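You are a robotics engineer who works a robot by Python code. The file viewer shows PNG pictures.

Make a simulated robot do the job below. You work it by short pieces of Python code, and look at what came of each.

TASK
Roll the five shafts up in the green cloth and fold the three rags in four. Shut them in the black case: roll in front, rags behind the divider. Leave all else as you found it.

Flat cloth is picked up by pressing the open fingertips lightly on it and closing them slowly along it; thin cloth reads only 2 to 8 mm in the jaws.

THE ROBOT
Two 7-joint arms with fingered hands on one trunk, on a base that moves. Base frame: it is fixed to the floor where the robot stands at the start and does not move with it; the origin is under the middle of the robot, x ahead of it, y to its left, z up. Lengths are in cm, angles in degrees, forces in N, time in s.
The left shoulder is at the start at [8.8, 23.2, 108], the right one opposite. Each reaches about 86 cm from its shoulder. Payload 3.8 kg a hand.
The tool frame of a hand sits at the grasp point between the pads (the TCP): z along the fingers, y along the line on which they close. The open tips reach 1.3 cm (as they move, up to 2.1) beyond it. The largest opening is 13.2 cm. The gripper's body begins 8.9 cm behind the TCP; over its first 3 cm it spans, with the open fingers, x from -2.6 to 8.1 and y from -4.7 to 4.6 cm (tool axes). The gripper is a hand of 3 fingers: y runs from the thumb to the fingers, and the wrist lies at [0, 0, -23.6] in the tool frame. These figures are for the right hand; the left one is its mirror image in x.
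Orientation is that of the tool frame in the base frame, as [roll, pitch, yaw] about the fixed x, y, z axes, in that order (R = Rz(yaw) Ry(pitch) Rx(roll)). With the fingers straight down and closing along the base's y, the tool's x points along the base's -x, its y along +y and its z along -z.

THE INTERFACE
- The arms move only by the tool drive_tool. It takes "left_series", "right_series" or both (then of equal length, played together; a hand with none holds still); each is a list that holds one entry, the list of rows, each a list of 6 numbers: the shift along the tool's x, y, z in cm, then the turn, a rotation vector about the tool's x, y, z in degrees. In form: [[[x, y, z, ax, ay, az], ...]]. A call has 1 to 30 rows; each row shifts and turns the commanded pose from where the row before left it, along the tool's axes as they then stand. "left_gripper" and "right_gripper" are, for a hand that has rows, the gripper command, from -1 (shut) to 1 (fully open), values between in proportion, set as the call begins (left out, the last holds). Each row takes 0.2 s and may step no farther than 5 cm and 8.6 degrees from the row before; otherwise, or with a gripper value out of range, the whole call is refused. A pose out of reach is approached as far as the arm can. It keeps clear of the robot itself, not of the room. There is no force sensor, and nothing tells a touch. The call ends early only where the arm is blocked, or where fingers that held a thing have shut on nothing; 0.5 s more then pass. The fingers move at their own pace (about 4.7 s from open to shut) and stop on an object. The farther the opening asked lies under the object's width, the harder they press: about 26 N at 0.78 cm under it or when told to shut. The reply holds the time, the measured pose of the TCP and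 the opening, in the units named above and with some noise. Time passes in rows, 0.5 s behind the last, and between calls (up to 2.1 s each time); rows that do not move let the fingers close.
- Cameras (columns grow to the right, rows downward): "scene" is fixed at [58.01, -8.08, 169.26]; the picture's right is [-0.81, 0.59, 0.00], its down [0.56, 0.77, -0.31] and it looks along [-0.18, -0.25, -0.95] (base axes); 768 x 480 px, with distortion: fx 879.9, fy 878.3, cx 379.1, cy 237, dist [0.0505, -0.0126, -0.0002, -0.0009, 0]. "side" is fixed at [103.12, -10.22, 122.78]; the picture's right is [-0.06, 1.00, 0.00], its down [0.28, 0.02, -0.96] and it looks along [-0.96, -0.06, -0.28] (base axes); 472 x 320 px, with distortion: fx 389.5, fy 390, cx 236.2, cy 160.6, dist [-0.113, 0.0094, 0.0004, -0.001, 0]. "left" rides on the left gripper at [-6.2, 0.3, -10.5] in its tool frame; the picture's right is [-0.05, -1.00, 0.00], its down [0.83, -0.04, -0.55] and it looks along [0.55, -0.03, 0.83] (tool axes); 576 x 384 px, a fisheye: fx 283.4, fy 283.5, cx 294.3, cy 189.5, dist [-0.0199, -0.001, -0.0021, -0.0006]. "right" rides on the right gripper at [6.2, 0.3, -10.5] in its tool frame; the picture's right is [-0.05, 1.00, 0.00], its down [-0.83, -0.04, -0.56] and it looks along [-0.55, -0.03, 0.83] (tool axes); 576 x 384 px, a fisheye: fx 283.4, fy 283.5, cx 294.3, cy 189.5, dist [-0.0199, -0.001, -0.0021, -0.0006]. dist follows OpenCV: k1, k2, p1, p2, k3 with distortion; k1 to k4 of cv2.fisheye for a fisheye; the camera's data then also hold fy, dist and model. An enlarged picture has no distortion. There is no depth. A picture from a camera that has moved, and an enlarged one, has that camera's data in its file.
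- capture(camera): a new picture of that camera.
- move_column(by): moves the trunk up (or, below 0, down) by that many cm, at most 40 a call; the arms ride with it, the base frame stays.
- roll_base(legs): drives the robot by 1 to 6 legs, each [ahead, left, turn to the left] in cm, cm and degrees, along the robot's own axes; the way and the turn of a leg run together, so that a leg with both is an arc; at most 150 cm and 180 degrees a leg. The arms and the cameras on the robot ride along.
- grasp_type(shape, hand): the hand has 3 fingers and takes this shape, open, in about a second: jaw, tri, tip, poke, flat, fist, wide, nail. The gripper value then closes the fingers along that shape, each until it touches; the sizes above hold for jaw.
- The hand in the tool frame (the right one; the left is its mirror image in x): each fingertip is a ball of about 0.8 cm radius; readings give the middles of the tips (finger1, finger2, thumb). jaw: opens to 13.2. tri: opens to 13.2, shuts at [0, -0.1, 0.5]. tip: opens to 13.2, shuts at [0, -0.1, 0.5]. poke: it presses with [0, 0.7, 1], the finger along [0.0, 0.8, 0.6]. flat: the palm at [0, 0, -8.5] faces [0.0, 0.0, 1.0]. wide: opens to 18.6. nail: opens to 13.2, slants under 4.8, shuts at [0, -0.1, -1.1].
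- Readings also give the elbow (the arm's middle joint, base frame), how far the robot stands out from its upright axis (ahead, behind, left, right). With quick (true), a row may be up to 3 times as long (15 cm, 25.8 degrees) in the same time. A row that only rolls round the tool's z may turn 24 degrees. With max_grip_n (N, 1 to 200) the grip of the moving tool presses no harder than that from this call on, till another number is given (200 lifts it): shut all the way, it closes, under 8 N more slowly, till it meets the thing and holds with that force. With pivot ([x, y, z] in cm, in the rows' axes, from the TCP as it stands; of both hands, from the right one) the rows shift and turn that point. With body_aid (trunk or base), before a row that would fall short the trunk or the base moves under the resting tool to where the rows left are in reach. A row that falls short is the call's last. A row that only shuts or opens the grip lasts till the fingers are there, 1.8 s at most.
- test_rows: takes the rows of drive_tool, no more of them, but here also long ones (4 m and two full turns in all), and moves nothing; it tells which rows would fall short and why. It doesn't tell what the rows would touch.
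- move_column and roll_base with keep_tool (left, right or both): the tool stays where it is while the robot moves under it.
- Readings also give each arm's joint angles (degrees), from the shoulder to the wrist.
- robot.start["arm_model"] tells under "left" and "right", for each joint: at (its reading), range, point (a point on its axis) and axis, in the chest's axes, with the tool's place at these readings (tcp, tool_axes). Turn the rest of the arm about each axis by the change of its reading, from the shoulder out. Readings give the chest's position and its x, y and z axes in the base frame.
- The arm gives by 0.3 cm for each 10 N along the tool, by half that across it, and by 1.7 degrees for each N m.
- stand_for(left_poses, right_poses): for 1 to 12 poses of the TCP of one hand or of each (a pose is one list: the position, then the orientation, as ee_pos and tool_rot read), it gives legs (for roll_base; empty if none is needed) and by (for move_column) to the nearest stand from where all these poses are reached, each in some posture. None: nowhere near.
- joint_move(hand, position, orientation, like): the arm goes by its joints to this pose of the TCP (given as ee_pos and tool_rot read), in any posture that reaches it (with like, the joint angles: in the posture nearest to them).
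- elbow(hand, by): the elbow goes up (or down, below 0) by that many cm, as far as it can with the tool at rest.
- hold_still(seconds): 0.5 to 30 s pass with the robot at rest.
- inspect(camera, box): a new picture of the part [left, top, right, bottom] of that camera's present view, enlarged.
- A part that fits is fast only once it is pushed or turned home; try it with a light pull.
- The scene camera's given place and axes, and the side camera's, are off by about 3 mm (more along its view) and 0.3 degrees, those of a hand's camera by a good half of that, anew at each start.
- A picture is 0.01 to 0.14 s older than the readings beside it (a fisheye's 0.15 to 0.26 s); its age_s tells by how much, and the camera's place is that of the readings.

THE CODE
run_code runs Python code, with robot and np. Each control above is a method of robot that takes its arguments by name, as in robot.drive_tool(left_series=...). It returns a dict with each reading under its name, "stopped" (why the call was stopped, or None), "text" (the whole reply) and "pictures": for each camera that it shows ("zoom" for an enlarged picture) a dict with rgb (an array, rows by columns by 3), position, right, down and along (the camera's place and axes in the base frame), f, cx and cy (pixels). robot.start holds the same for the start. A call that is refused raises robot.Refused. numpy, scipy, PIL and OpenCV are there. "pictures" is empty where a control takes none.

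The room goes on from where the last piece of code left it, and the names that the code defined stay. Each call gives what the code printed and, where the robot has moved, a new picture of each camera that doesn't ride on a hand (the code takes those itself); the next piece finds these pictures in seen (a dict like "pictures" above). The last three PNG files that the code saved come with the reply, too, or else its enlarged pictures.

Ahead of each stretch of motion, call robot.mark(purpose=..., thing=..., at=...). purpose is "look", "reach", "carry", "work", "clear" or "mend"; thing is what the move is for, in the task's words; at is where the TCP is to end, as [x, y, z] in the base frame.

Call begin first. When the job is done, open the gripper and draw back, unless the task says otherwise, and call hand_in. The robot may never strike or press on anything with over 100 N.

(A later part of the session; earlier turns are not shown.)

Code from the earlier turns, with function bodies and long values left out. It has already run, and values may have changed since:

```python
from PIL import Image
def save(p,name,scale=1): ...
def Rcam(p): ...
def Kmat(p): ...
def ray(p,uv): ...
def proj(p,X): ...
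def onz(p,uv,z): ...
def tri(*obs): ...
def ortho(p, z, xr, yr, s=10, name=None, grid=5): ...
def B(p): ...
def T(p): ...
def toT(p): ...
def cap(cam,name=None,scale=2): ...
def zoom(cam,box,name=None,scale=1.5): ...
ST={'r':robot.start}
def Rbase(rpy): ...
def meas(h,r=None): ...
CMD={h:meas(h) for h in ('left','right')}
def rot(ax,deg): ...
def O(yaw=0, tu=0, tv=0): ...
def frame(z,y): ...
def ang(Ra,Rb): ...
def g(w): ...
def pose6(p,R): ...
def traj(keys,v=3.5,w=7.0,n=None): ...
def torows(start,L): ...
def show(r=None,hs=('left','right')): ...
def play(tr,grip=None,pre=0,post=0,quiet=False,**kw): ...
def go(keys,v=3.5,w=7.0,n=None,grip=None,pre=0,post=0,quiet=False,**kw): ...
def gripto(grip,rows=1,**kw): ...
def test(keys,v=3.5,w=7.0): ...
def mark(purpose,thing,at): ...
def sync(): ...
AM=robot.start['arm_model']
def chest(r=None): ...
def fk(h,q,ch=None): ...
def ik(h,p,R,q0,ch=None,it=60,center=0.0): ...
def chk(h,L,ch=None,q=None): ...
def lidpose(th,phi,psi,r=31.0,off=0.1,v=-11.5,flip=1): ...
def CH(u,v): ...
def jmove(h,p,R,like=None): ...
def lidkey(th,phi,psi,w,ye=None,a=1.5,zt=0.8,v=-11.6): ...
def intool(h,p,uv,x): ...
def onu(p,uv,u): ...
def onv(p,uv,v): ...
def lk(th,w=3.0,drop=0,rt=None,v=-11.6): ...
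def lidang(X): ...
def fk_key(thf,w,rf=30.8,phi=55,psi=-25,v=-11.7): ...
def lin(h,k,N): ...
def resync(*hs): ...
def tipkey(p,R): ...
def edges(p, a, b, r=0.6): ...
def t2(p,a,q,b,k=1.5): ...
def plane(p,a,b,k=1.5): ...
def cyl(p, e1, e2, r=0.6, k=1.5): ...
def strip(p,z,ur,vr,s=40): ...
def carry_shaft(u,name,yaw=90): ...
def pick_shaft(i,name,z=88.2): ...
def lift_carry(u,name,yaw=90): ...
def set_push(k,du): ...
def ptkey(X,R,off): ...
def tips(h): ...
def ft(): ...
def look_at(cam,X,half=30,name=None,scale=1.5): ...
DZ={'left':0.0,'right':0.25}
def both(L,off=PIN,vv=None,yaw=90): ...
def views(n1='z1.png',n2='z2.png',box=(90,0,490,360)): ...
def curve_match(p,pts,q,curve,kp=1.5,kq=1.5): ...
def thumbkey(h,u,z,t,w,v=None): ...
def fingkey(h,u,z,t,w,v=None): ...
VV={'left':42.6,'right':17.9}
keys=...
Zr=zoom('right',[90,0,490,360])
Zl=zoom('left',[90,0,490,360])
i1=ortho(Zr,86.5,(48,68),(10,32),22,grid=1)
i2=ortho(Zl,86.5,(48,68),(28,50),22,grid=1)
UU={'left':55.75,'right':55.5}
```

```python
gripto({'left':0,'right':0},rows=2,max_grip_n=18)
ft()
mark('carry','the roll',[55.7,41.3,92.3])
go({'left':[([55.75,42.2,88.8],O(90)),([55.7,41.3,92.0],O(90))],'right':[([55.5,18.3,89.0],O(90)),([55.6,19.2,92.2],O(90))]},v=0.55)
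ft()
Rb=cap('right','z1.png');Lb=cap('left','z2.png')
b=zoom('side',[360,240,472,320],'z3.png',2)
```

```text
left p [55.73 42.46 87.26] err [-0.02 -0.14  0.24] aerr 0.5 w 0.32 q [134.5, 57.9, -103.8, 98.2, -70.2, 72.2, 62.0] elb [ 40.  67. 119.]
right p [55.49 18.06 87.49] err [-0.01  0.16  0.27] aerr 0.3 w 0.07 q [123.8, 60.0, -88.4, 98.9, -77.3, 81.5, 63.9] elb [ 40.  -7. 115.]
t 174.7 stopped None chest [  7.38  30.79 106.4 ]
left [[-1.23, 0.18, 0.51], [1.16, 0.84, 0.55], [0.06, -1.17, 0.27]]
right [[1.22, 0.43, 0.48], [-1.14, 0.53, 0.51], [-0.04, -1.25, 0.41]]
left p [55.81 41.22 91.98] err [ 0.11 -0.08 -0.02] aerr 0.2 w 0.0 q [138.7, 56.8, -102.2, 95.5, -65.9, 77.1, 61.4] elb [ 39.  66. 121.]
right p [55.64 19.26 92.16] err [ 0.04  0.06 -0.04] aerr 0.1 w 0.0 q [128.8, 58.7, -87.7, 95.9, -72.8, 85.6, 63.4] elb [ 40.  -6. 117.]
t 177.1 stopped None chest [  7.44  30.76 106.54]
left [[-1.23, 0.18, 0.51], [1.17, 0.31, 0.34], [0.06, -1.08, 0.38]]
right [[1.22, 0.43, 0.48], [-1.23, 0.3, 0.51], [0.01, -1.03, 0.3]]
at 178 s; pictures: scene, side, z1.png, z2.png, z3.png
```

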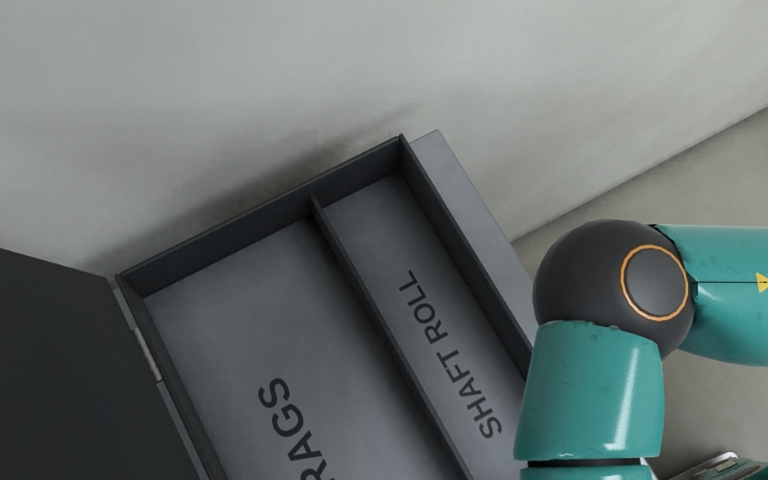

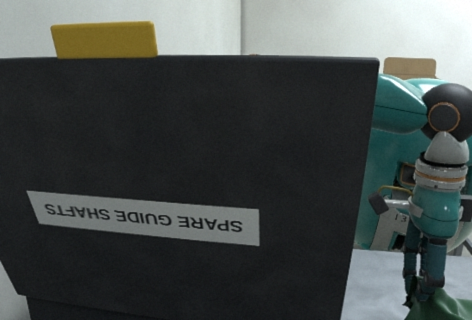

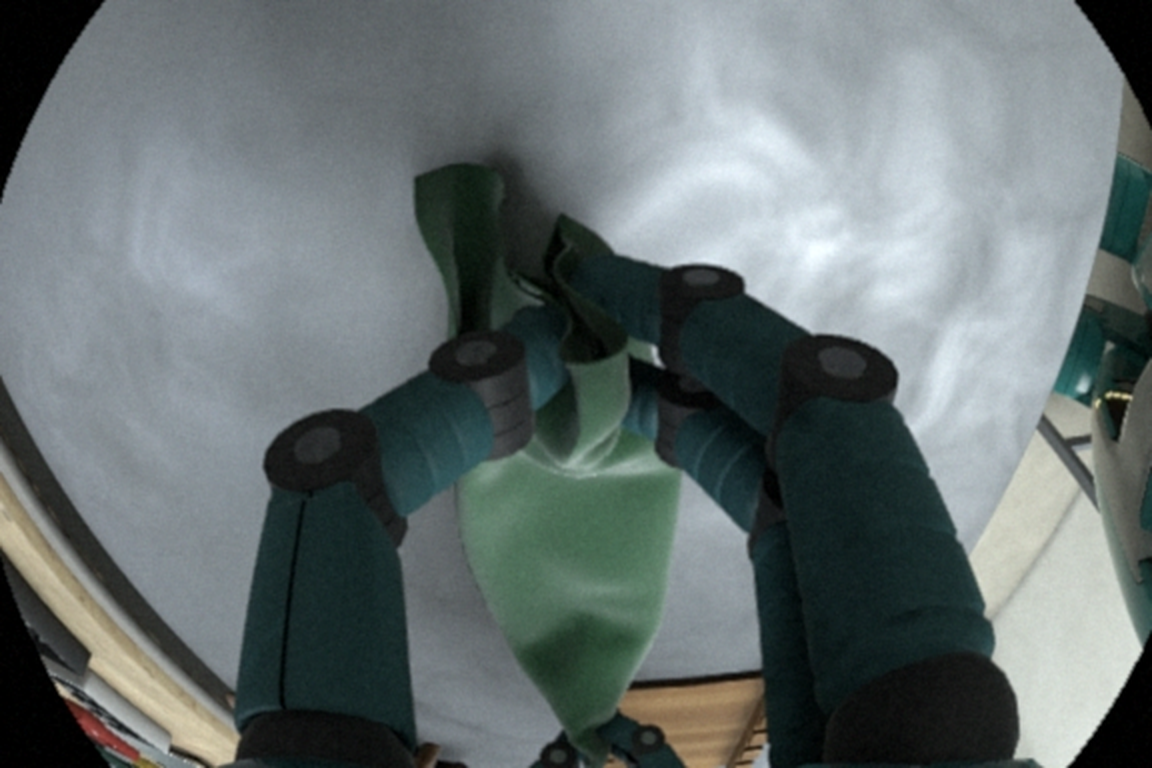

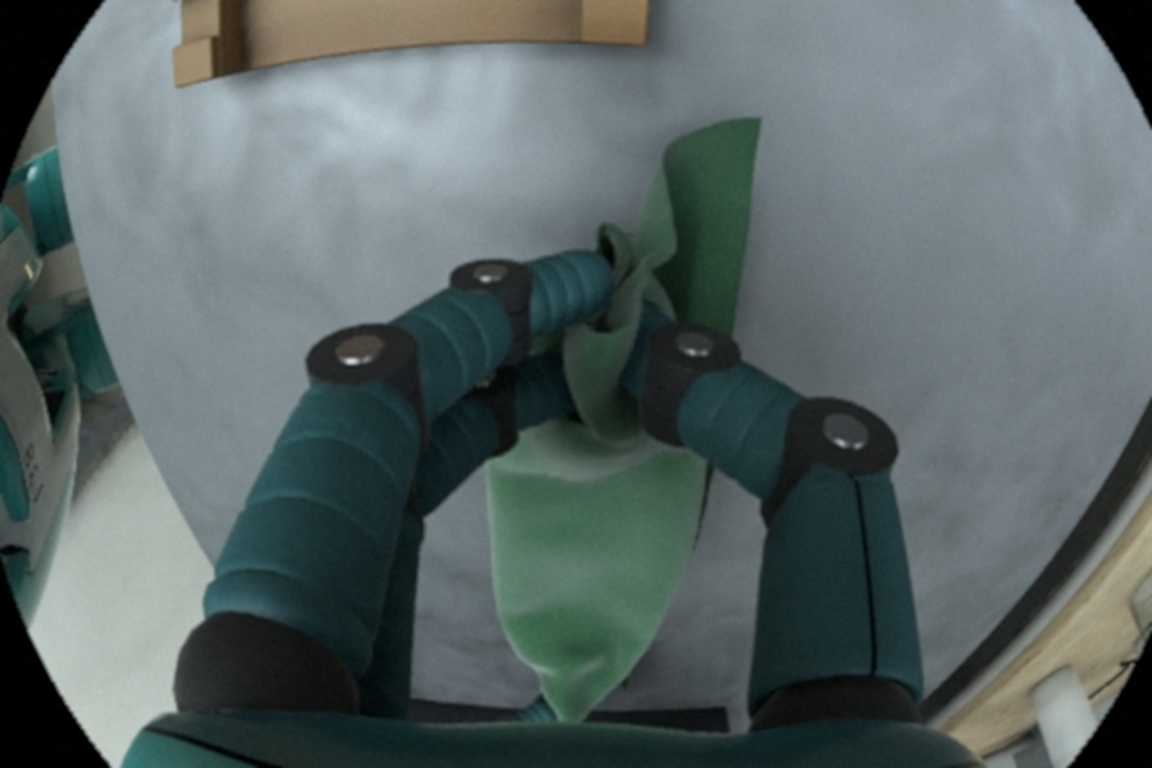

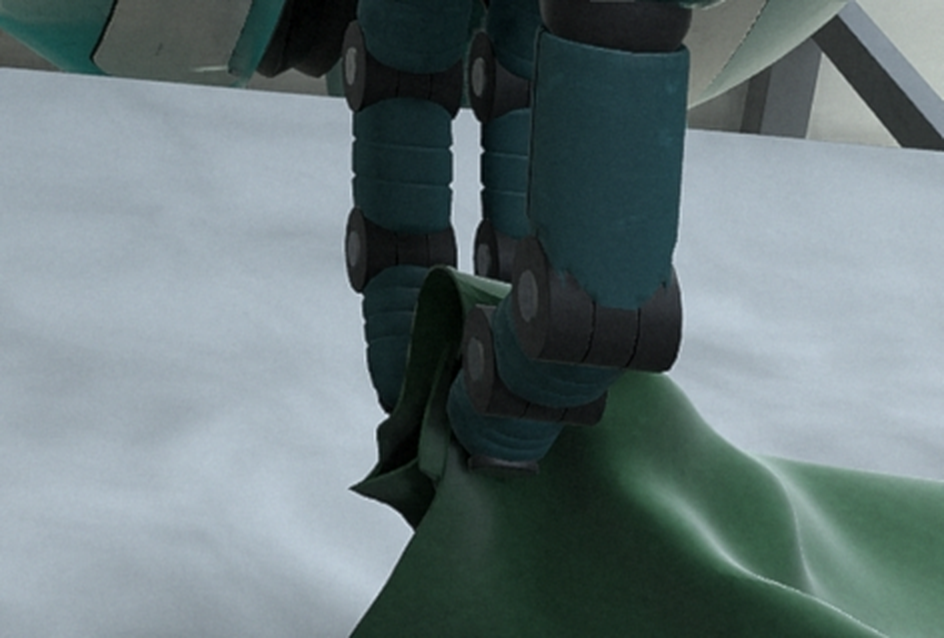

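```python
a=zoom('right',[190,190,370,384],'z1.png')
c=zoom('left',[210,190,390,384],'z2.png')
e=zoom('right',[190,60,340,210],'z3.png')
for z in (87,88,89,90):
    print(z,'R',onz(Rb,(339,250),z),onz(Rb,(332,310),z),onz(Rb,(229,250),z),'L',onz(Lb,(245,245),z),onz(Lb,(250,300),z),onz(Lb,(353,245),z))
```

```text
87 R [52.52 29.52 87.  ] [52.68 38.66 87.  ] [61.38 29.11 87.  ] L [52.52 31.87 87.  ] [52.45 24.24 87.  ] [60.86 32.25 87.  ]
88 R [52.7  28.47 88.  ] [52.85 37.03 88.  ] [60.99 28.09 88.  ] L [52.72 32.89 88.  ] [52.65 25.75 88.  ] [60.51 33.24 88.  ]
89 R [52.88 27.42 89.  ] [53.01 35.4  89.  ] [60.6  27.07 89.  ] L [52.91 33.9  89.  ] [52.85 27.26 89.  ] [60.16 34.23 89.  ]
90 R [53.05 26.38 90.  ] [53.18 33.77 90.  ] [60.21 26.05 90.  ] L [53.1  34.91 90.  ] [53.05 28.77 90.  ] [59.81 35.21 90.  ]
at 178 s; pictures: z1.png, z2.png, z3.png
```

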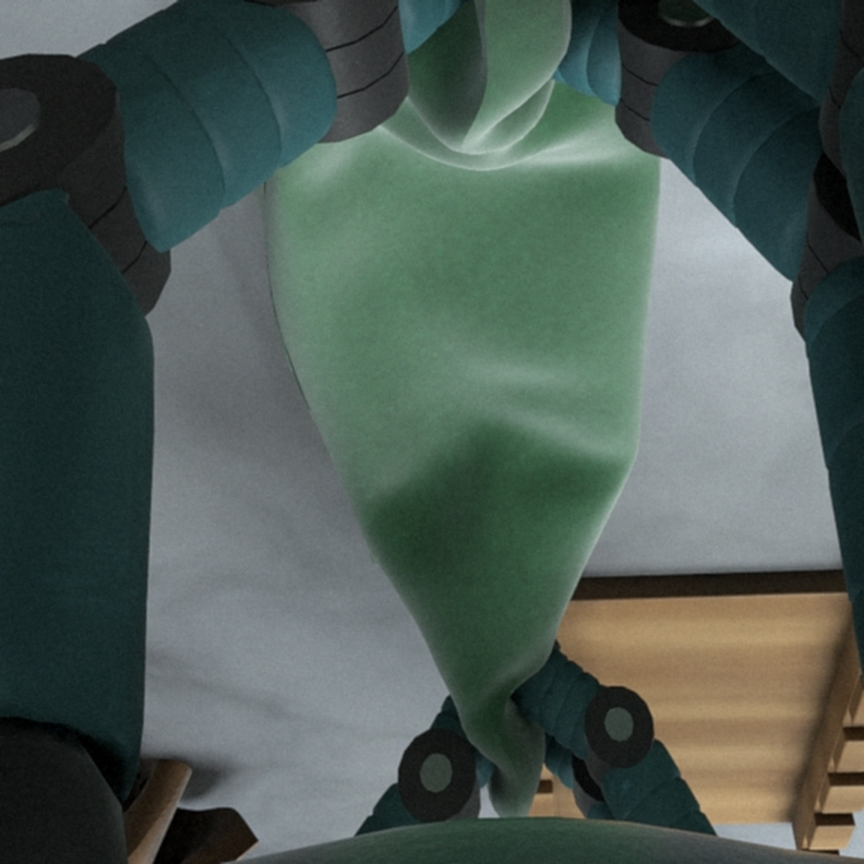

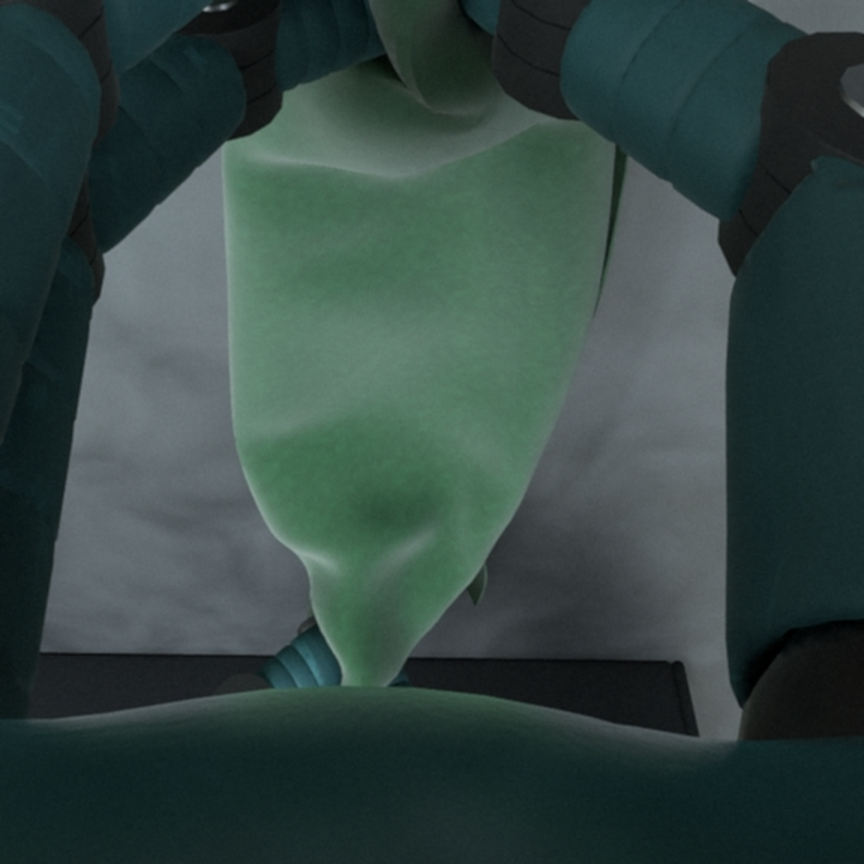

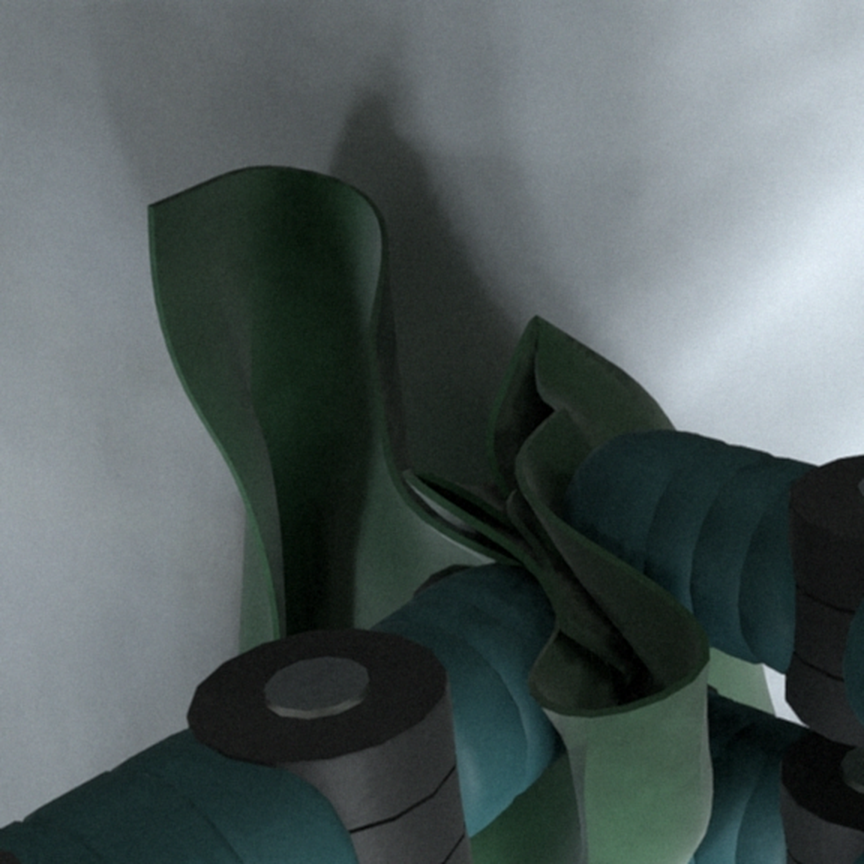

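```python
print('pack corner',onv(a,(633/1.5,462/1.5),40.3),onv(c,(240/1.5,462/1.5),20.3))
print('curl',onv(e,(270/1.5,167/1.5),16.5),onv(e,(150/1.5,207/1.5),16.5))
mark('carry','the roll',[52,41.3,96.5])
go({'left':[([52.5,41.3,96.3],O(90))],'right':[([52.5,19.2,96.5],O(90))]},v=0.9)
ft()
Rb=cap('right','z1.png');Lb=cap('left','z2.png')
b=zoom('side',[350,210,472,320],'z3.png',2)
```

```text
pack corner [52.79 40.3  86.51] [52.19 20.3  86.1 ]
curl [59.39 16.5  84.84] [60.35 16.5  86.57]
left p [52.55 41.28 96.27] err [ 0.05 -0.02 -0.03] aerr 0.2 w 0.0 q [143.4, 60.4, -99.8, 101.1, -63.0, 81.0, 65.0] elb [ 37.  67. 123.]
right p [52.54 19.26 96.48] err [ 0.04  0.06 -0.02] aerr 0.1 w 0.0 q [132.8, 61.7, -85.0, 101.2, -69.1, 89.5, 67.3] elb [ 38.  -7. 119.]
t 179.5 stopped None chest [  7.45  30.77 106.53]
left [[-1.25, 0.1, 0.58], [1.17, 0.31, 0.34], [0.02, -1.11, 0.39]]
right [[1.22, 0.43, 0.48], [-1.23, 0.3, 0.51], [0.01, -1.03, 0.3]]
at 180 s; pictures: scene, side, z1.png, z2.png, z3.png
```

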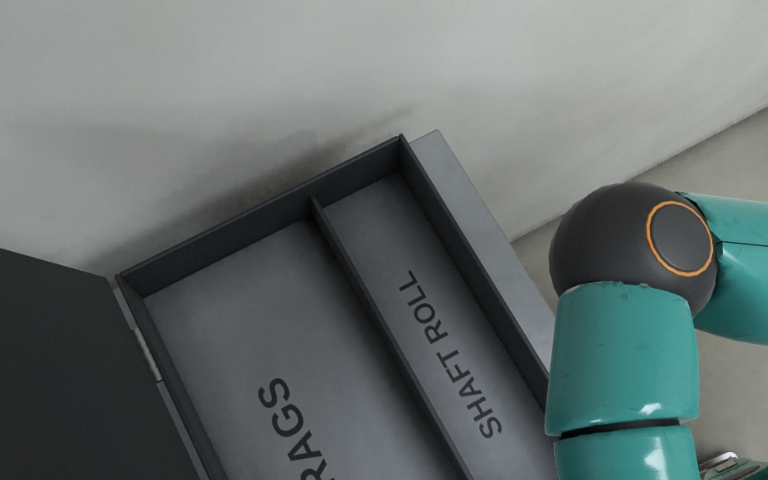

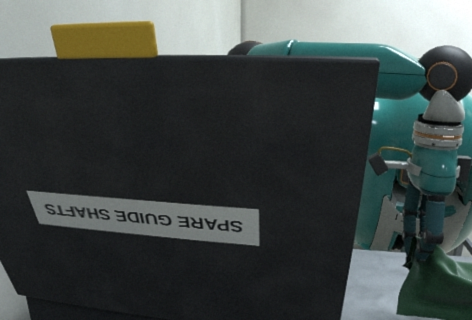

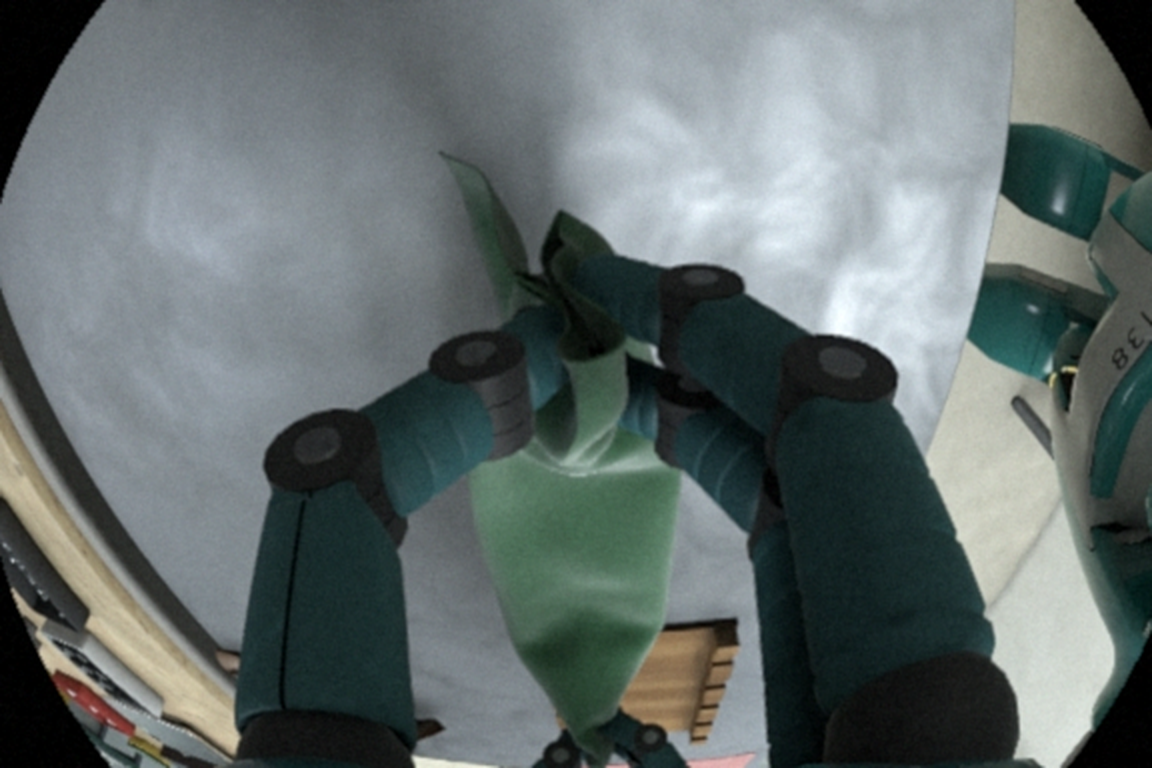

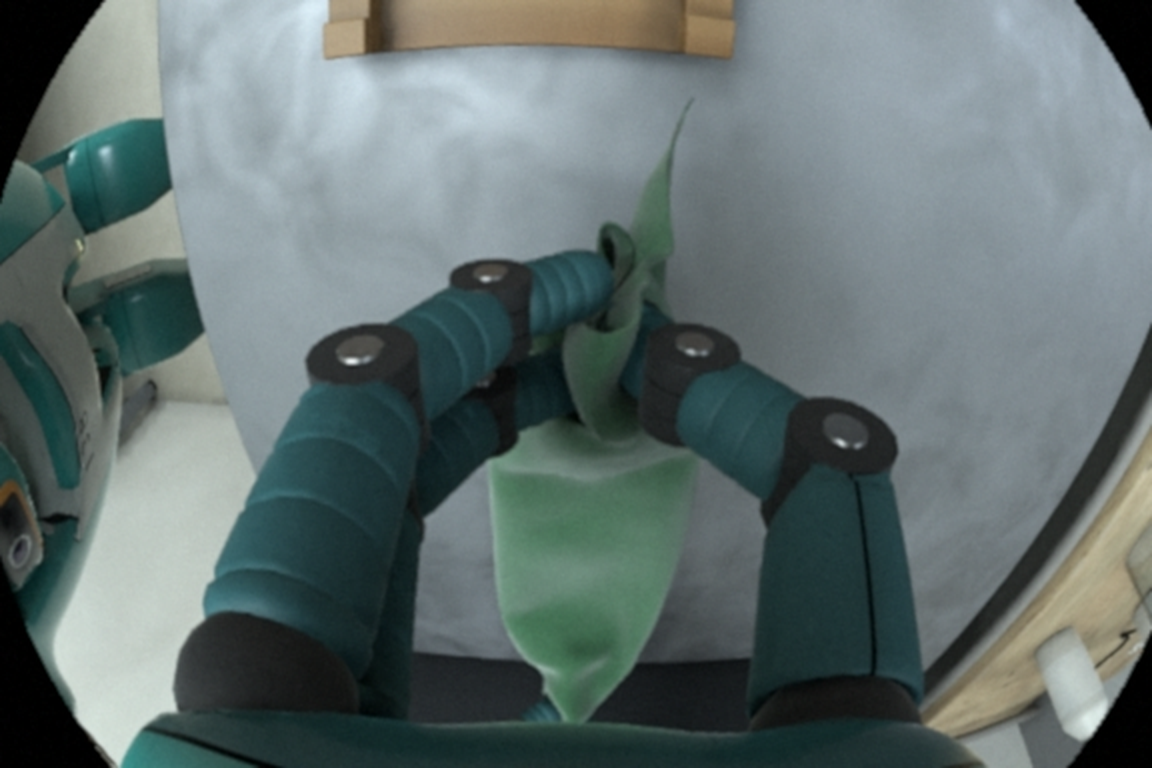

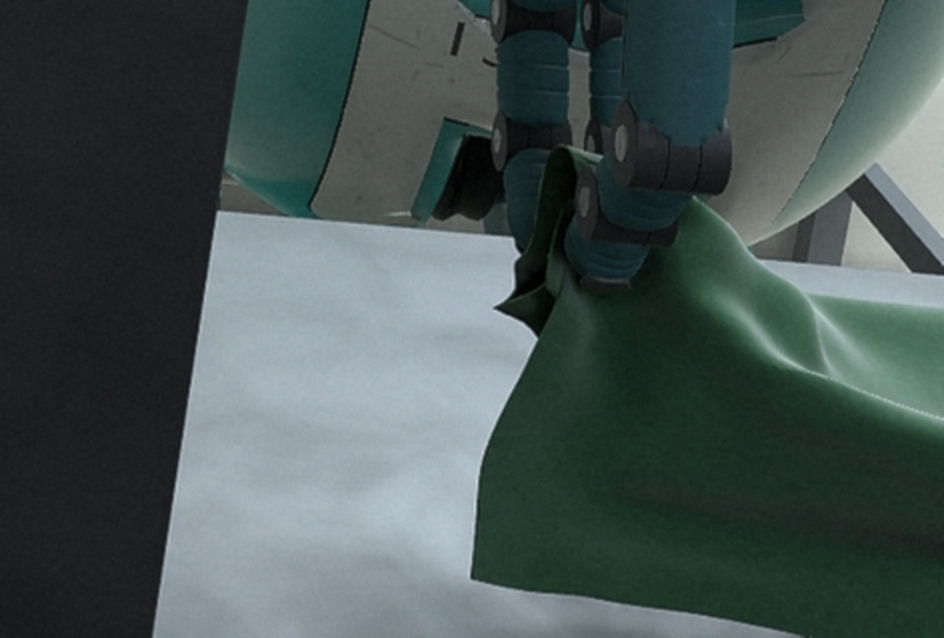

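```python
print('tail corner R',tri((b,(471/2,578/2)),(Rb,(220.5,76))))
print('tail edge mid',onu(b,(800/2,637/2),56.3))
print('tail corner L by length',onv(Lb,(346,49),44.5),onv(Lb,(346,49),45.5))
print('pack far top',onu(b,(940/2,415/2),55.9),'near top',onu(b,(940/2,306/2),49.9))
print('pack corners',onv(Rb,(331.5,312),40.3),onv(Lb,(250.5,306),20.3))
a=zoom('right',[190,190,370,384],'z1.png')
c=zoom('left',[210,190,390,384],'z2.png')
```

```text
tail corner R (array([57.19, 16.32, 88.71]), [0.21, 0.21])
tail edge mid [56.3  24.46 87.52]
tail corner L by length [59.56 44.5  67.04] [57.07 45.5  80.51]
pack far top [55.9 26.7 93.8] near top [49.9  29.1  93.38]
pack corners [49.5  40.3  90.61] [48.8  20.3  89.47]
at 180 s; pictures: z1.png, z2.png
```

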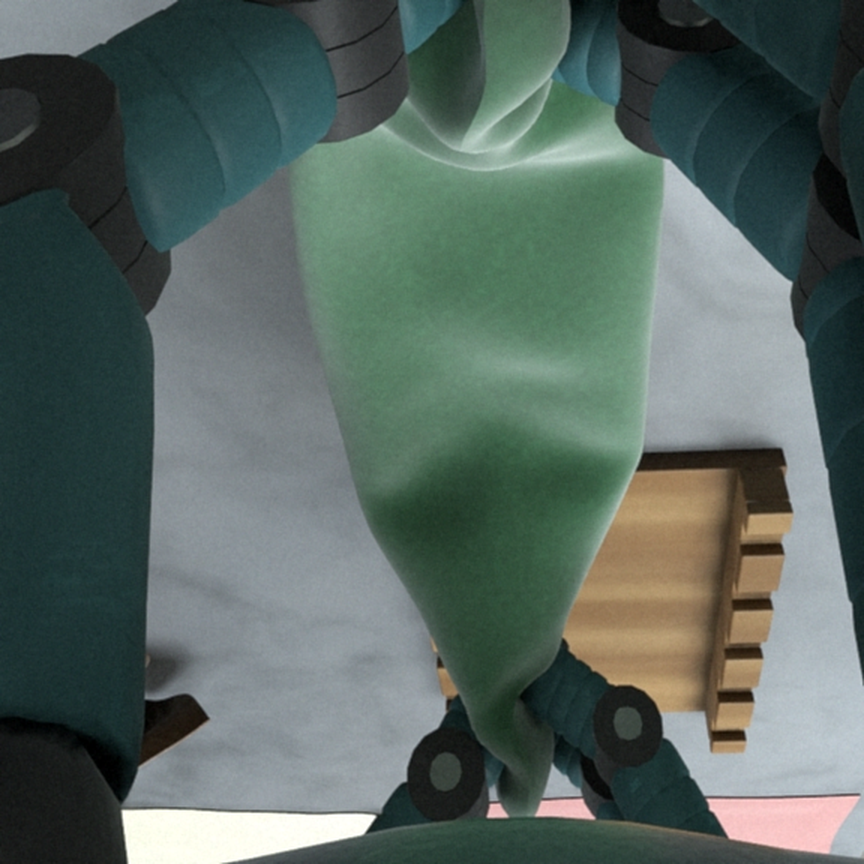

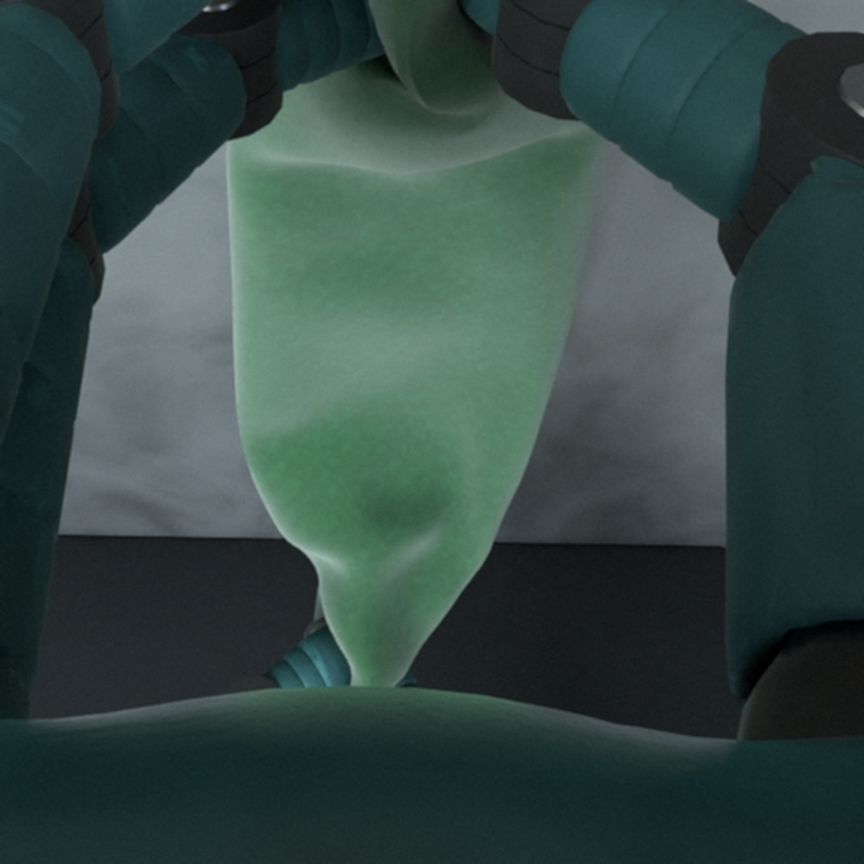

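```python
show()
```

```text
left p [52.55 41.28 96.27] err [ 0.05 -0.02 -0.03] aerr 0.2 w 0.0 q [143.4, 60.4, -99.8, 101.1, -63.0, 81.0, 65.0] elb [ 37.  67. 123.]
right p [52.54 19.26 96.48] err [ 0.04  0.06 -0.02] aerr 0.1 w 0.0 q [132.8, 61.7, -85.0, 101.2, -69.1, 89.5, 67.3] elb [ 38.  -7. 119.]
t 179.5 stopped None chest [  7.45  30.77 106.53]
at 180 s; pictures: none, as the robot has not moved
```

```python
ps=cap('scene','s.png',1.5)
pl=cap('left','l.png',2)
pr=cap('right','r.png',2)
```

```text
at 180 s; pictures: s.png, l.png, r.png
```

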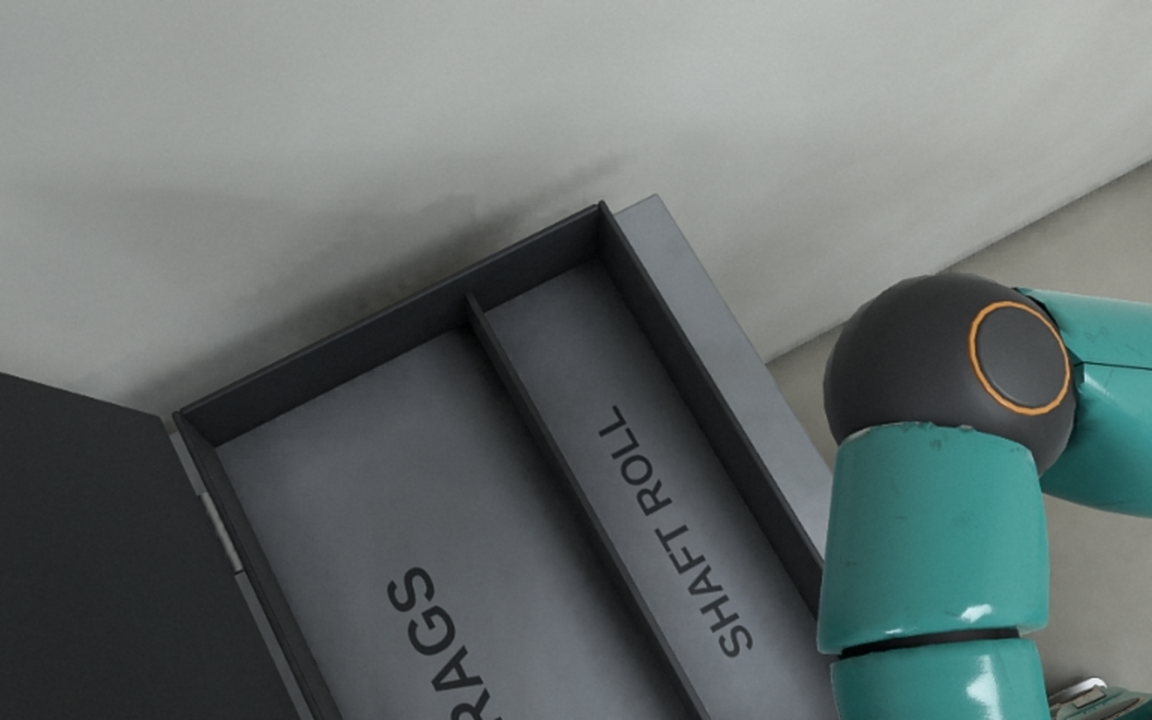

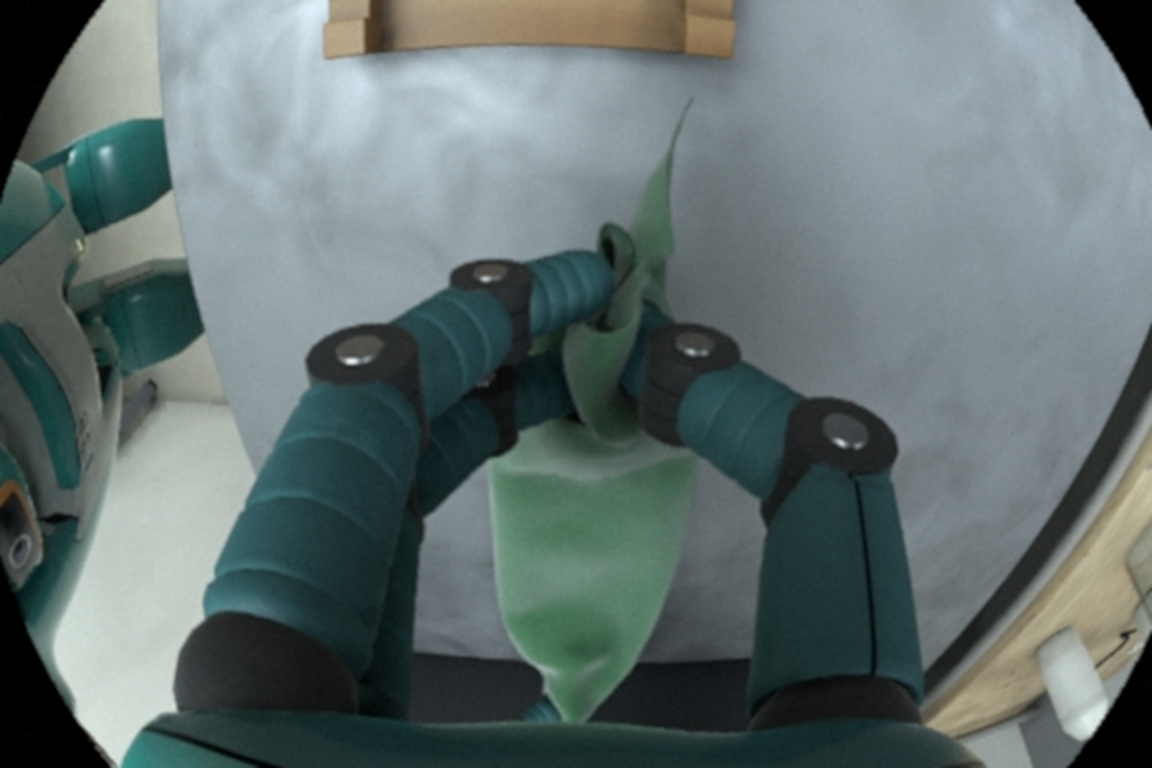

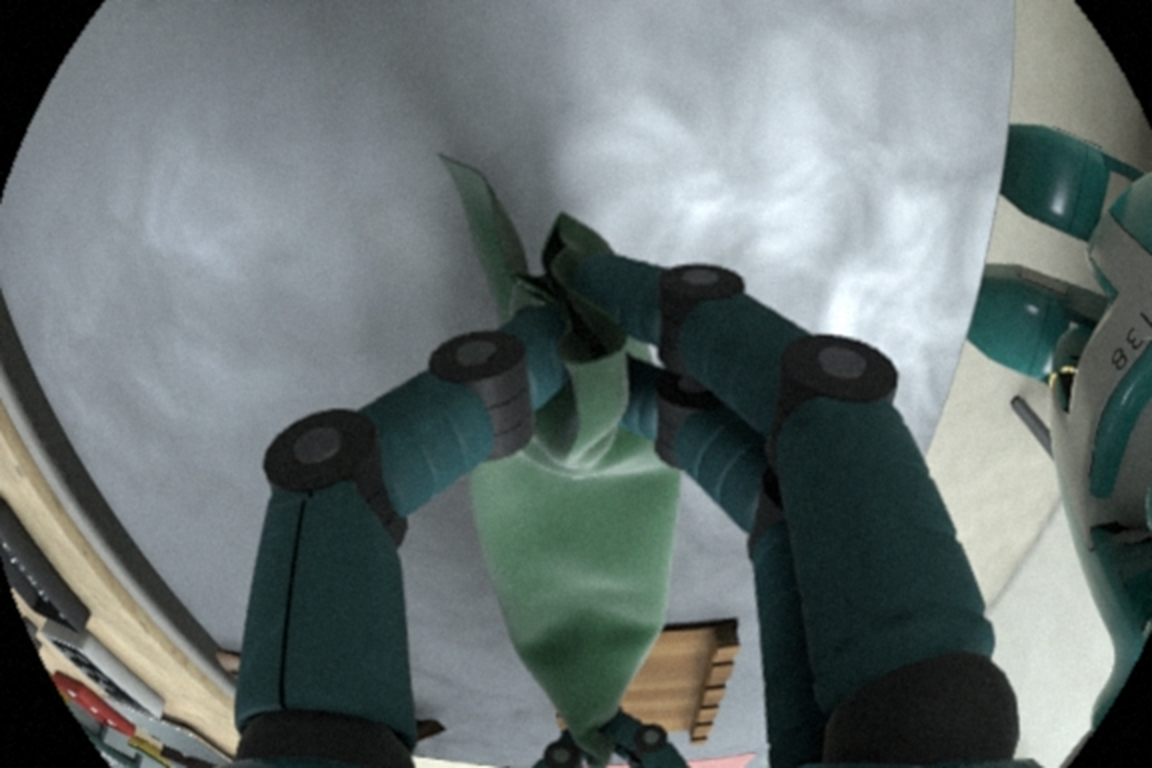

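```python
pd=cap('side','d.png',2.5)
pz=look_at('side',(54,25,92),half=60,name='z.png')
print(ST['r']['text'])
```

```text
time: 179.5
left_ee_pos: [57.49, 34.07, 96.27]
left_tool_rot: [-179.8, 0.1, -97.5]
left_gripper_width: 0.0
left_shape: tri
left_fingertips: [[-1.25, 0.1, 0.58], [1.17, 0.31, 0.34], [0.02, -1.11, 0.39]]
left_joint angles: [143.4, 60.4, -99.8, 101.1, -63.0, 81.0, 65.0]
left_elbow: [45.9, 61.49, 123.2]
right_ee_pos: [54.6, 12.24, 96.48]
right_tool_rot: [179.9, 0.0, -97.5]
right_gripper_width: 0.0
right_shape: jaw
right_fingertips: [[1.22, 0.43, 0.48], [-1.23, 0.3, 0.51], [0.01, -1.03, 0.3]]
right_joint angles: [132.8, 61.7, -85.0, 101.2, -69.1, 89.5, 67.3]
right_elbow: [37.2, -12.1, 119.29]
left joints allow a turn about the tool's z of: [240.0, -120.0]
right joints allow a turn about the tool's z of: [110.0, -240.0]
trunk travel left (down, up): [-36.6, 11.6]
robot x, y, heading: [7.09, 30.01, -7.8]
stands out: [55.0, 28.0, 44.0, 44.0]
chest position: [11.4, 29.53, 106.53]
chest axes: [[0.8777, -0.1188, -0.4642], [0.134, 0.991, -0.0001], [0.46, -0.0621, 0.8857]]
at 180 s; pictures: d.png, z.png
```

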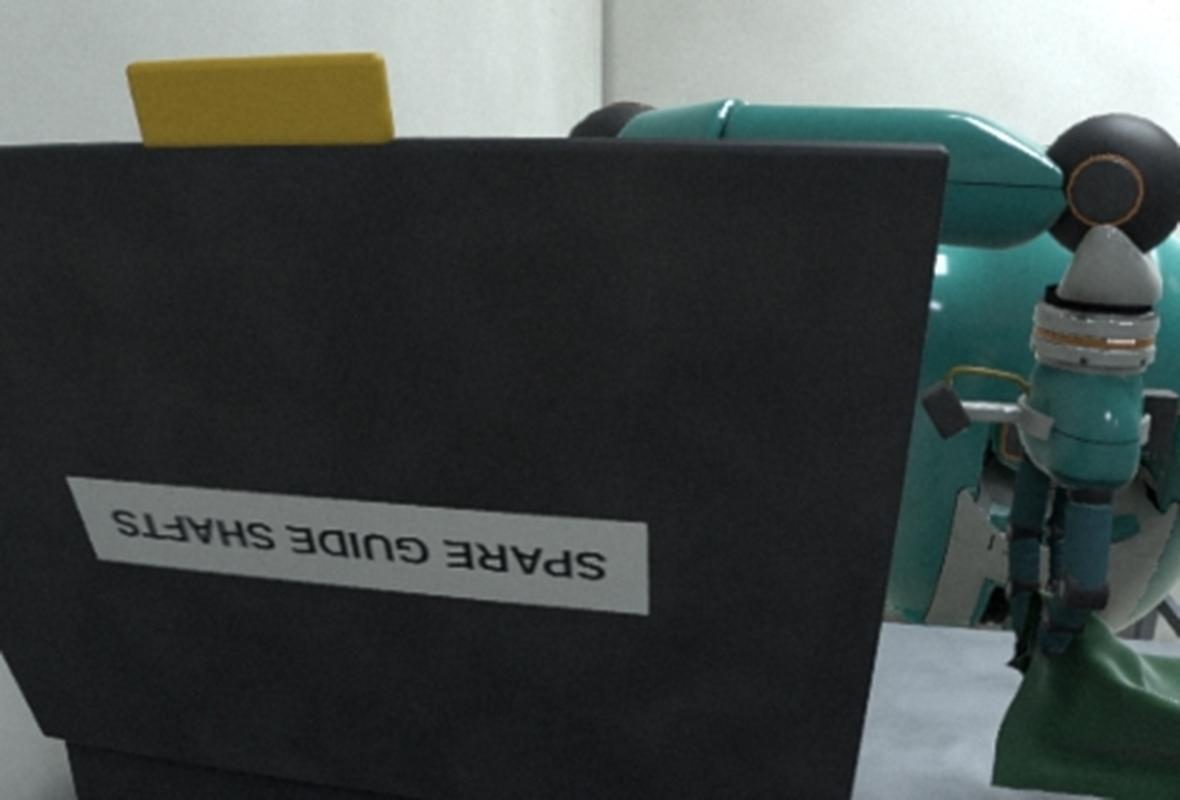

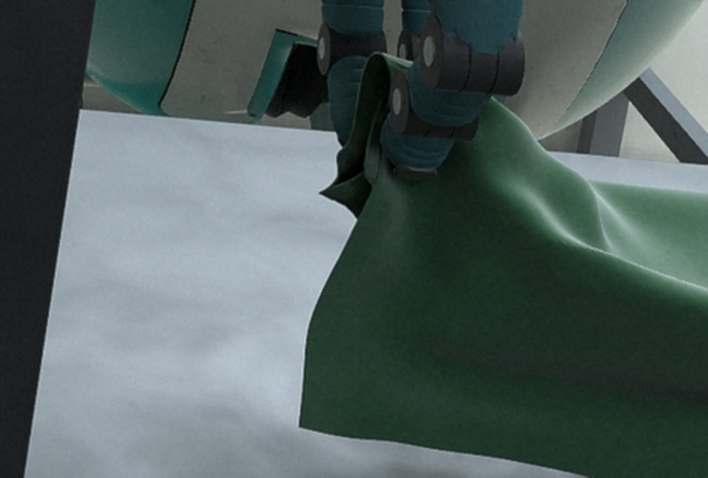

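```python
print(AM['left']['range'],AM['right']['range'])
for bv in (25,20,15):
  for bu in (3.1,):
    for tvl,tvr in ((0,0),(-12,-12),(-20,-20)):
        print('--- base',bu,bv,'tv',tvl,tvr)
        ch=CH(bu,bv)
        d=bv-30.8
        chk('left',[((48,20+d*.5,105),O(90,0,tvl/2)),((43.8,-0.7,104),O(90,0,tvl)),((46.2,-0.7,91.3),O(90,0,tvl))],ch)
        chk('right',[((48,-2+d*.5,105),O(90,0,tvr/2)),((43.8,-22.7,104),O(90,0,tvr)),((46.2,-22.7,91.3),O(90,0,tvr))],ch)
```

```text
[[-66.0, 170.0], [-23.0, 147.0], [-147.0, 147.0], [2.0, 144.0], [-164.0, 164.0], [-115.0, 115.0], [-172.0, 172.0]] [[-66.0, 170.0], [-23.0, 147.0], [-147.0, 147.0], [2.0, 144.0], [-164.0, 164.0], [-115.0, 115.0], [-172.0, 172.0]]
--- base 3.1 25 tv 0 0
left [ 48.   17.1 105. ] [146.  32. -81.  78. -61.  96.  79.] e 0.0 elb [ 40.  46. 124.]
left [ 43.8  -0.7 104. ] [153.  -6. -79.  29. -62. 102.  71.] e 0.0 elb [ 32.  26. 120.]
left [46.2 -0.7 91.3] [140.  -5. -84.  41. -70.  89.  75.] e 0.0 elb [ 36.  27. 114.]
right [ 48.   -4.9 105. ] [135.  91. -78. 106. -64. 106.  49.] e 0.0 elb [ 27. -24. 119.]
right [ 43.8 -22.7 104. ] [104. 112. -54.  99. -69. 109.  19.] e 0.0 elb [ 17. -29. 117.]
right [ 46.2 -22.7  91.3] [ 87. 112. -58. 104. -73.  86.  18.] e 0.0 elb [ 17. -29. 116.]
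--- base 3.1 25 tv -12 -12
left [ 48.   17.1 105. ] [143.  36. -77.  83. -62.  92.  81.] e 0.0 elb [ 41.  48. 123.]
left [ 43.8  -0.7 104. ] [146.   8. -72.  56. -68.  89.  83.] e 0.0 elb [ 37.  33. 121.]
left [46.2 -0.7 91.3] [134.   7. -78.  62. -76.  78.  84.] e 0.0 elb [ 40.  34. 114.]
right [ 48.   -4.9 105. ] [139.  88. -82. 107. -67. 108.  51.] e 0.0 elb [ 28. -23. 120.]
right [ 43.8 -22.7 104. ] [113. 109. -60. 106. -79. 113.  25.] e 0.0 elb [ 18. -29. 117.]
right [ 46.2 -22.7  91.3] [ 95. 109. -64. 111. -85.  92.  28.] e 0.0 elb [ 19. -29. 115.]
--- base 3.1 25 tv -20 -20
left [ 48.   17.1 105. ] [141.  39. -75.  86. -63.  89.  81.] e 0.0 elb [ 41.  50. 122.]
left [ 43.8  -0.7 104. ] [141.  14. -68.  67. -72.  81.  88.] e 0.0 elb [ 40.  36. 119.]
left [46.2 -0.7 91.3] [129.  13. -76.  72. -80.  71.  87.] e 0.0 elb [ 42.  37. 112.]
right [ 48.   -4.9 105. ] [141.  86. -85. 108. -68. 109.  52.] e 0.0 elb [ 29. -23. 121.]
right [ 43.8 -22.7 104. ] [119. 108. -67. 110. -85. 115.  28.] e 0.8 elb [ 19. -29. 117.]
right [ 46.2 -22.7  91.3] [102. 106. -71. 115. -92.  97.  34.] e 0.0 elb [ 20. -29. 115.]
--- base 3.1 20 tv 0 0
left [ 48.   14.6 105. ] [146.  37. -81.  83. -60.  95.  79.] e 0.0 elb [ 40.  43. 124.]
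left [ 43.8  -0.7 104. ] [150.   9. -79.  56. -62.  97.  81.] e 0.0 elb [ 37.  28. 123.]
left [46.2 -0.7 91.3] [138.   8. -84.  62. -70.  86.  83.] e 0.0 elb [ 40.  28. 116.]
right [ 48.   -7.4 105. ] [136.  88. -78. 107. -63. 104.  52.] e 0.0 elb [ 29. -28. 120.]
right [ 43.8 -22.7 104. ] [113. 109. -59. 105. -67. 109.  29.] e 0.0 elb [ 18. -34. 117.]
right [ 46.2 -22.7  91.3] [ 95. 109. -63. 111. -74.  88.  28.] e 0.0 elb [ 19. -34. 115.]
--- base 3.1 20 tv -12 -12
left [ 48.   14.6 105. ] [143.  41. -77.  87. -62.  92.  80.] e 0.0 elb [ 40.  46. 123.]
left [ 43.8  -0.7 104. ] [143.  18. -72.  71. -67.  87.  87.] e 0.0 elb [ 40.  33. 121.]
left [46.2 -0.7 91.3] [132.  17. -79.  77. -77.  77.  88.] e 0.0 elb [ 42.  34. 114.]
right [ 48.   -7.4 105. ] [140.  85. -83. 107. -66. 107.  54.] e 0.0 elb [ 29. -27. 121.]
right [ 43.8 -22.7 104. ] [123. 105. -68. 111. -76. 114.  35.] e 0.0 elb [ 20. -33. 117.]
right [ 46.2 -22.7  91.3] [105. 105. -72. 116. -85.  94.  37.] e 0.0 elb [ 21. -34. 115.]
--- base 3.1 20 tv -20 -20
left [ 48.   14.6 105. ] [140.  43. -75.  90. -62.  89.  81.] e 0.0 elb [ 41.  47. 122.]
left [ 43.8  -0.7 104. ] [139.  23. -68.  80. -71.  81.  91.] e 0.0 elb [ 41.  36. 120.]
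left [46.2 -0.7 91.3] [127.  22. -76.  85. -81.  71.  90.] e 0.0 elb [ 43.  37. 113.]
right [ 48.   -7.4 105. ] [142.  83. -86. 108. -67. 108.  56.] e 0.0 elb [ 30. -26. 122.]
right [ 43.8 -22.7 104. ] [131. 103. -77. 115. -81. 115.  38.] e 1.3 elb [ 21. -33. 118.]
right [ 46.2 -22.7  91.3] [112. 101. -79. 119. -91.  99.  43.] e 0.0 elb [ 23. -33. 115.]
--- base 3.1 15 tv 0 0
left [ 48.   12.1 105. ] [145.  41. -81.  87. -60.  95.  79.] e 0.0 elb [ 40.  41. 124.]
left [ 43.8  -0.7 104. ] [148.  20. -79.  71. -61.  95.  85.] e 0.0 elb [ 39.  29. 124.]
left [46.2 -0.7 91.3] [136.  18. -84.  77. -71.  85.  87.] e 0.0 elb [ 42.  29. 117.]
right [ 48.   -9.9 105. ] [137.  84. -79. 107. -63. 103.  56.] e 0.0 elb [ 30. -32. 120.]
right [ 43.8 -22.7 104. ] [121. 105. -65. 111. -65. 108.  39.] e 0.0 elb [ 20. -38. 117.]
right [ 46.2 -22.7  91.3] [103. 104. -68. 116. -75.  88.  38.] e 0.0 elb [ 21. -39. 115.]
--- base 3.1 15 tv -12 -12
left [ 48.   12.1 105. ] [142.  45. -77.  91. -61.  92.  80.] e 0.0 elb [ 40.  43. 123.]
left [ 43.8  -0.7 104. ] [142.  28. -72.  83. -66.  86.  90.] e 0.0 elb [ 41.  33. 122.]
left [46.2 -0.7 91.3] [130.  26. -79.  88. -77.  76.  90.] e 0.0 elb [ 43.  34. 115.]
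right [ 48.   -9.9 105. ] [141.  81. -83. 108. -65. 106.  58.] e 0.0 elb [ 31. -31. 122.]
right [ 43.8 -22.7 104. ] [132. 100. -75. 115. -72. 114.  45.] e 0.0 elb [ 23. -37. 118.]
right [ 46.2 -22.7  91.3] [114.  99. -78. 120. -83.  96.  47.] e 0.0 elb [ 24. -38. 115.]
--- base 3.1 15 tv -20 -20
left [ 48.   12.1 105. ] [140.  47. -75.  93. -62.  89.  80.] e 0.0 elb [ 40.  45. 122.]
left [ 43.8  -0.7 104. ] [137.  32. -68.  90. -69.  80.  92.] e 0.0 elb [ 42.  37. 120.]
left [46.2 -0.7 91.3] [125.  31. -75.  95. -81.  70.  92.] e 0.0 elb [ 44.  37. 113.]
right [ 48.   -9.9 105. ] [143.  79. -86. 108. -66. 107.  59.] e 0.0 elb [ 31. -30. 122.]
right [ 43.8 -22.7 104. ] [139.  97. -83. 118. -76. 115.  48.] e 0.8 elb [ 24. -36. 119.]
right [ 46.2 -22.7  91.3] [120.  95. -86. 122. -88. 100.  52.] e 0.0 elb [ 26. -36. 116.]
at 180 s; pictures: none, as the robot has not moved
```

```python
def both(u,v,z,tvl=0,tvr=0,half=11.05):
    return ((u,v+half,z),O(90,0,tvl)),((u,v-half,z+0.2),O(90,0,tvr))
def K2(L): return {'left':[k[0] for k in L],'right':[k[1] for k in L]}
L=[both(50.5,24,103.3,-4,0),both(46.5,7,104.5,-14,-2),both(44.6,-10.5,103.3,-24,-4)]
L2=L+[both(44.6,-10.5,96.5,-22,-4),both(46.4,-10.5,91.3,-20,-4)]
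test(K2(L),v=3.0)
test(K2(L2),v=3.0)
ch=CH(3.1,30.8)
chk('left',[k[0] for k in L2],ch);chk('right',[k[1] for k in L2],ch)
```

```text
15 rows: every row is in reach
left fingertips at the last pose, as now bent (base frame): [[44.3, -4.5, 102.2], [43.9, -6.5, 103.5], [45.4, -5.6, 102.9]]
right fingertips at the last pose, as now bent (base frame): [[40.8, -28.3, 103.1], [41.3, -25.9, 102.9], [42.4, -27.3, 103.2]]
20 rows: every row is in reach
left fingertips at the last pose, as now bent (base frame): [[46.1, -4.6, 90.3], [45.7, -6.7, 91.4], [47.2, -5.8, 90.9]]
right fingertips at the last pose, as now bent (base frame): [[42.6, -28.5, 91.1], [43.1, -26.2, 90.9], [44.2, -27.5, 91.2]]
left [ 50.5   35.05 103.3 ] [139.  54. -80.  95. -62.  93.  73.] e 0.0 elb [ 39.  64. 122.]
left [ 46.5   18.05 104.5 ] [140.  33. -72.  85. -66.  86.  85.] e 0.0 elb [ 41.  53. 121.]
left [ 44.6    0.55 103.3 ] [141.   7. -67.  58. -74.  78.  84.] e 0.0 elb [ 39.  39. 118.]
left [44.6   0.55 96.5 ] [135.   6. -72.  62. -77.  74.  86.] e 0.0 elb [ 40.  39. 115.]
left [46.4   0.55 91.3 ] [132.   3. -75.  57. -78.  72.  82.] e 0.0 elb [ 40.  38. 112.]
right [ 50.5   12.95 103.5 ] [138.  73. -82. 103. -63.  98.  62.] e 0.0 elb [ 34. -12. 121.]
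right [ 46.5   -4.05 104.7 ] [131.  97. -75. 107. -67. 109.  43.] e 0.0 elb [ 24. -21. 118.]
right [ 44.6  -21.55 103.5 ] [103. 112. -55.  93. -76. 109.  11.] e 0.0 elb [ 17. -23. 117.]
right [ 44.6  -21.55  96.7 ] [ 80. 116. -48.  99. -72.  94.  11.] e 0.0 elb [ 15. -23. 118.]
right [ 46.4  -21.55  91.5 ] [ 72. 113. -46.  99. -75.  87.  12.] e 0.0 elb [ 17. -23. 116.]
at 180 s; pictures: scene, side
```

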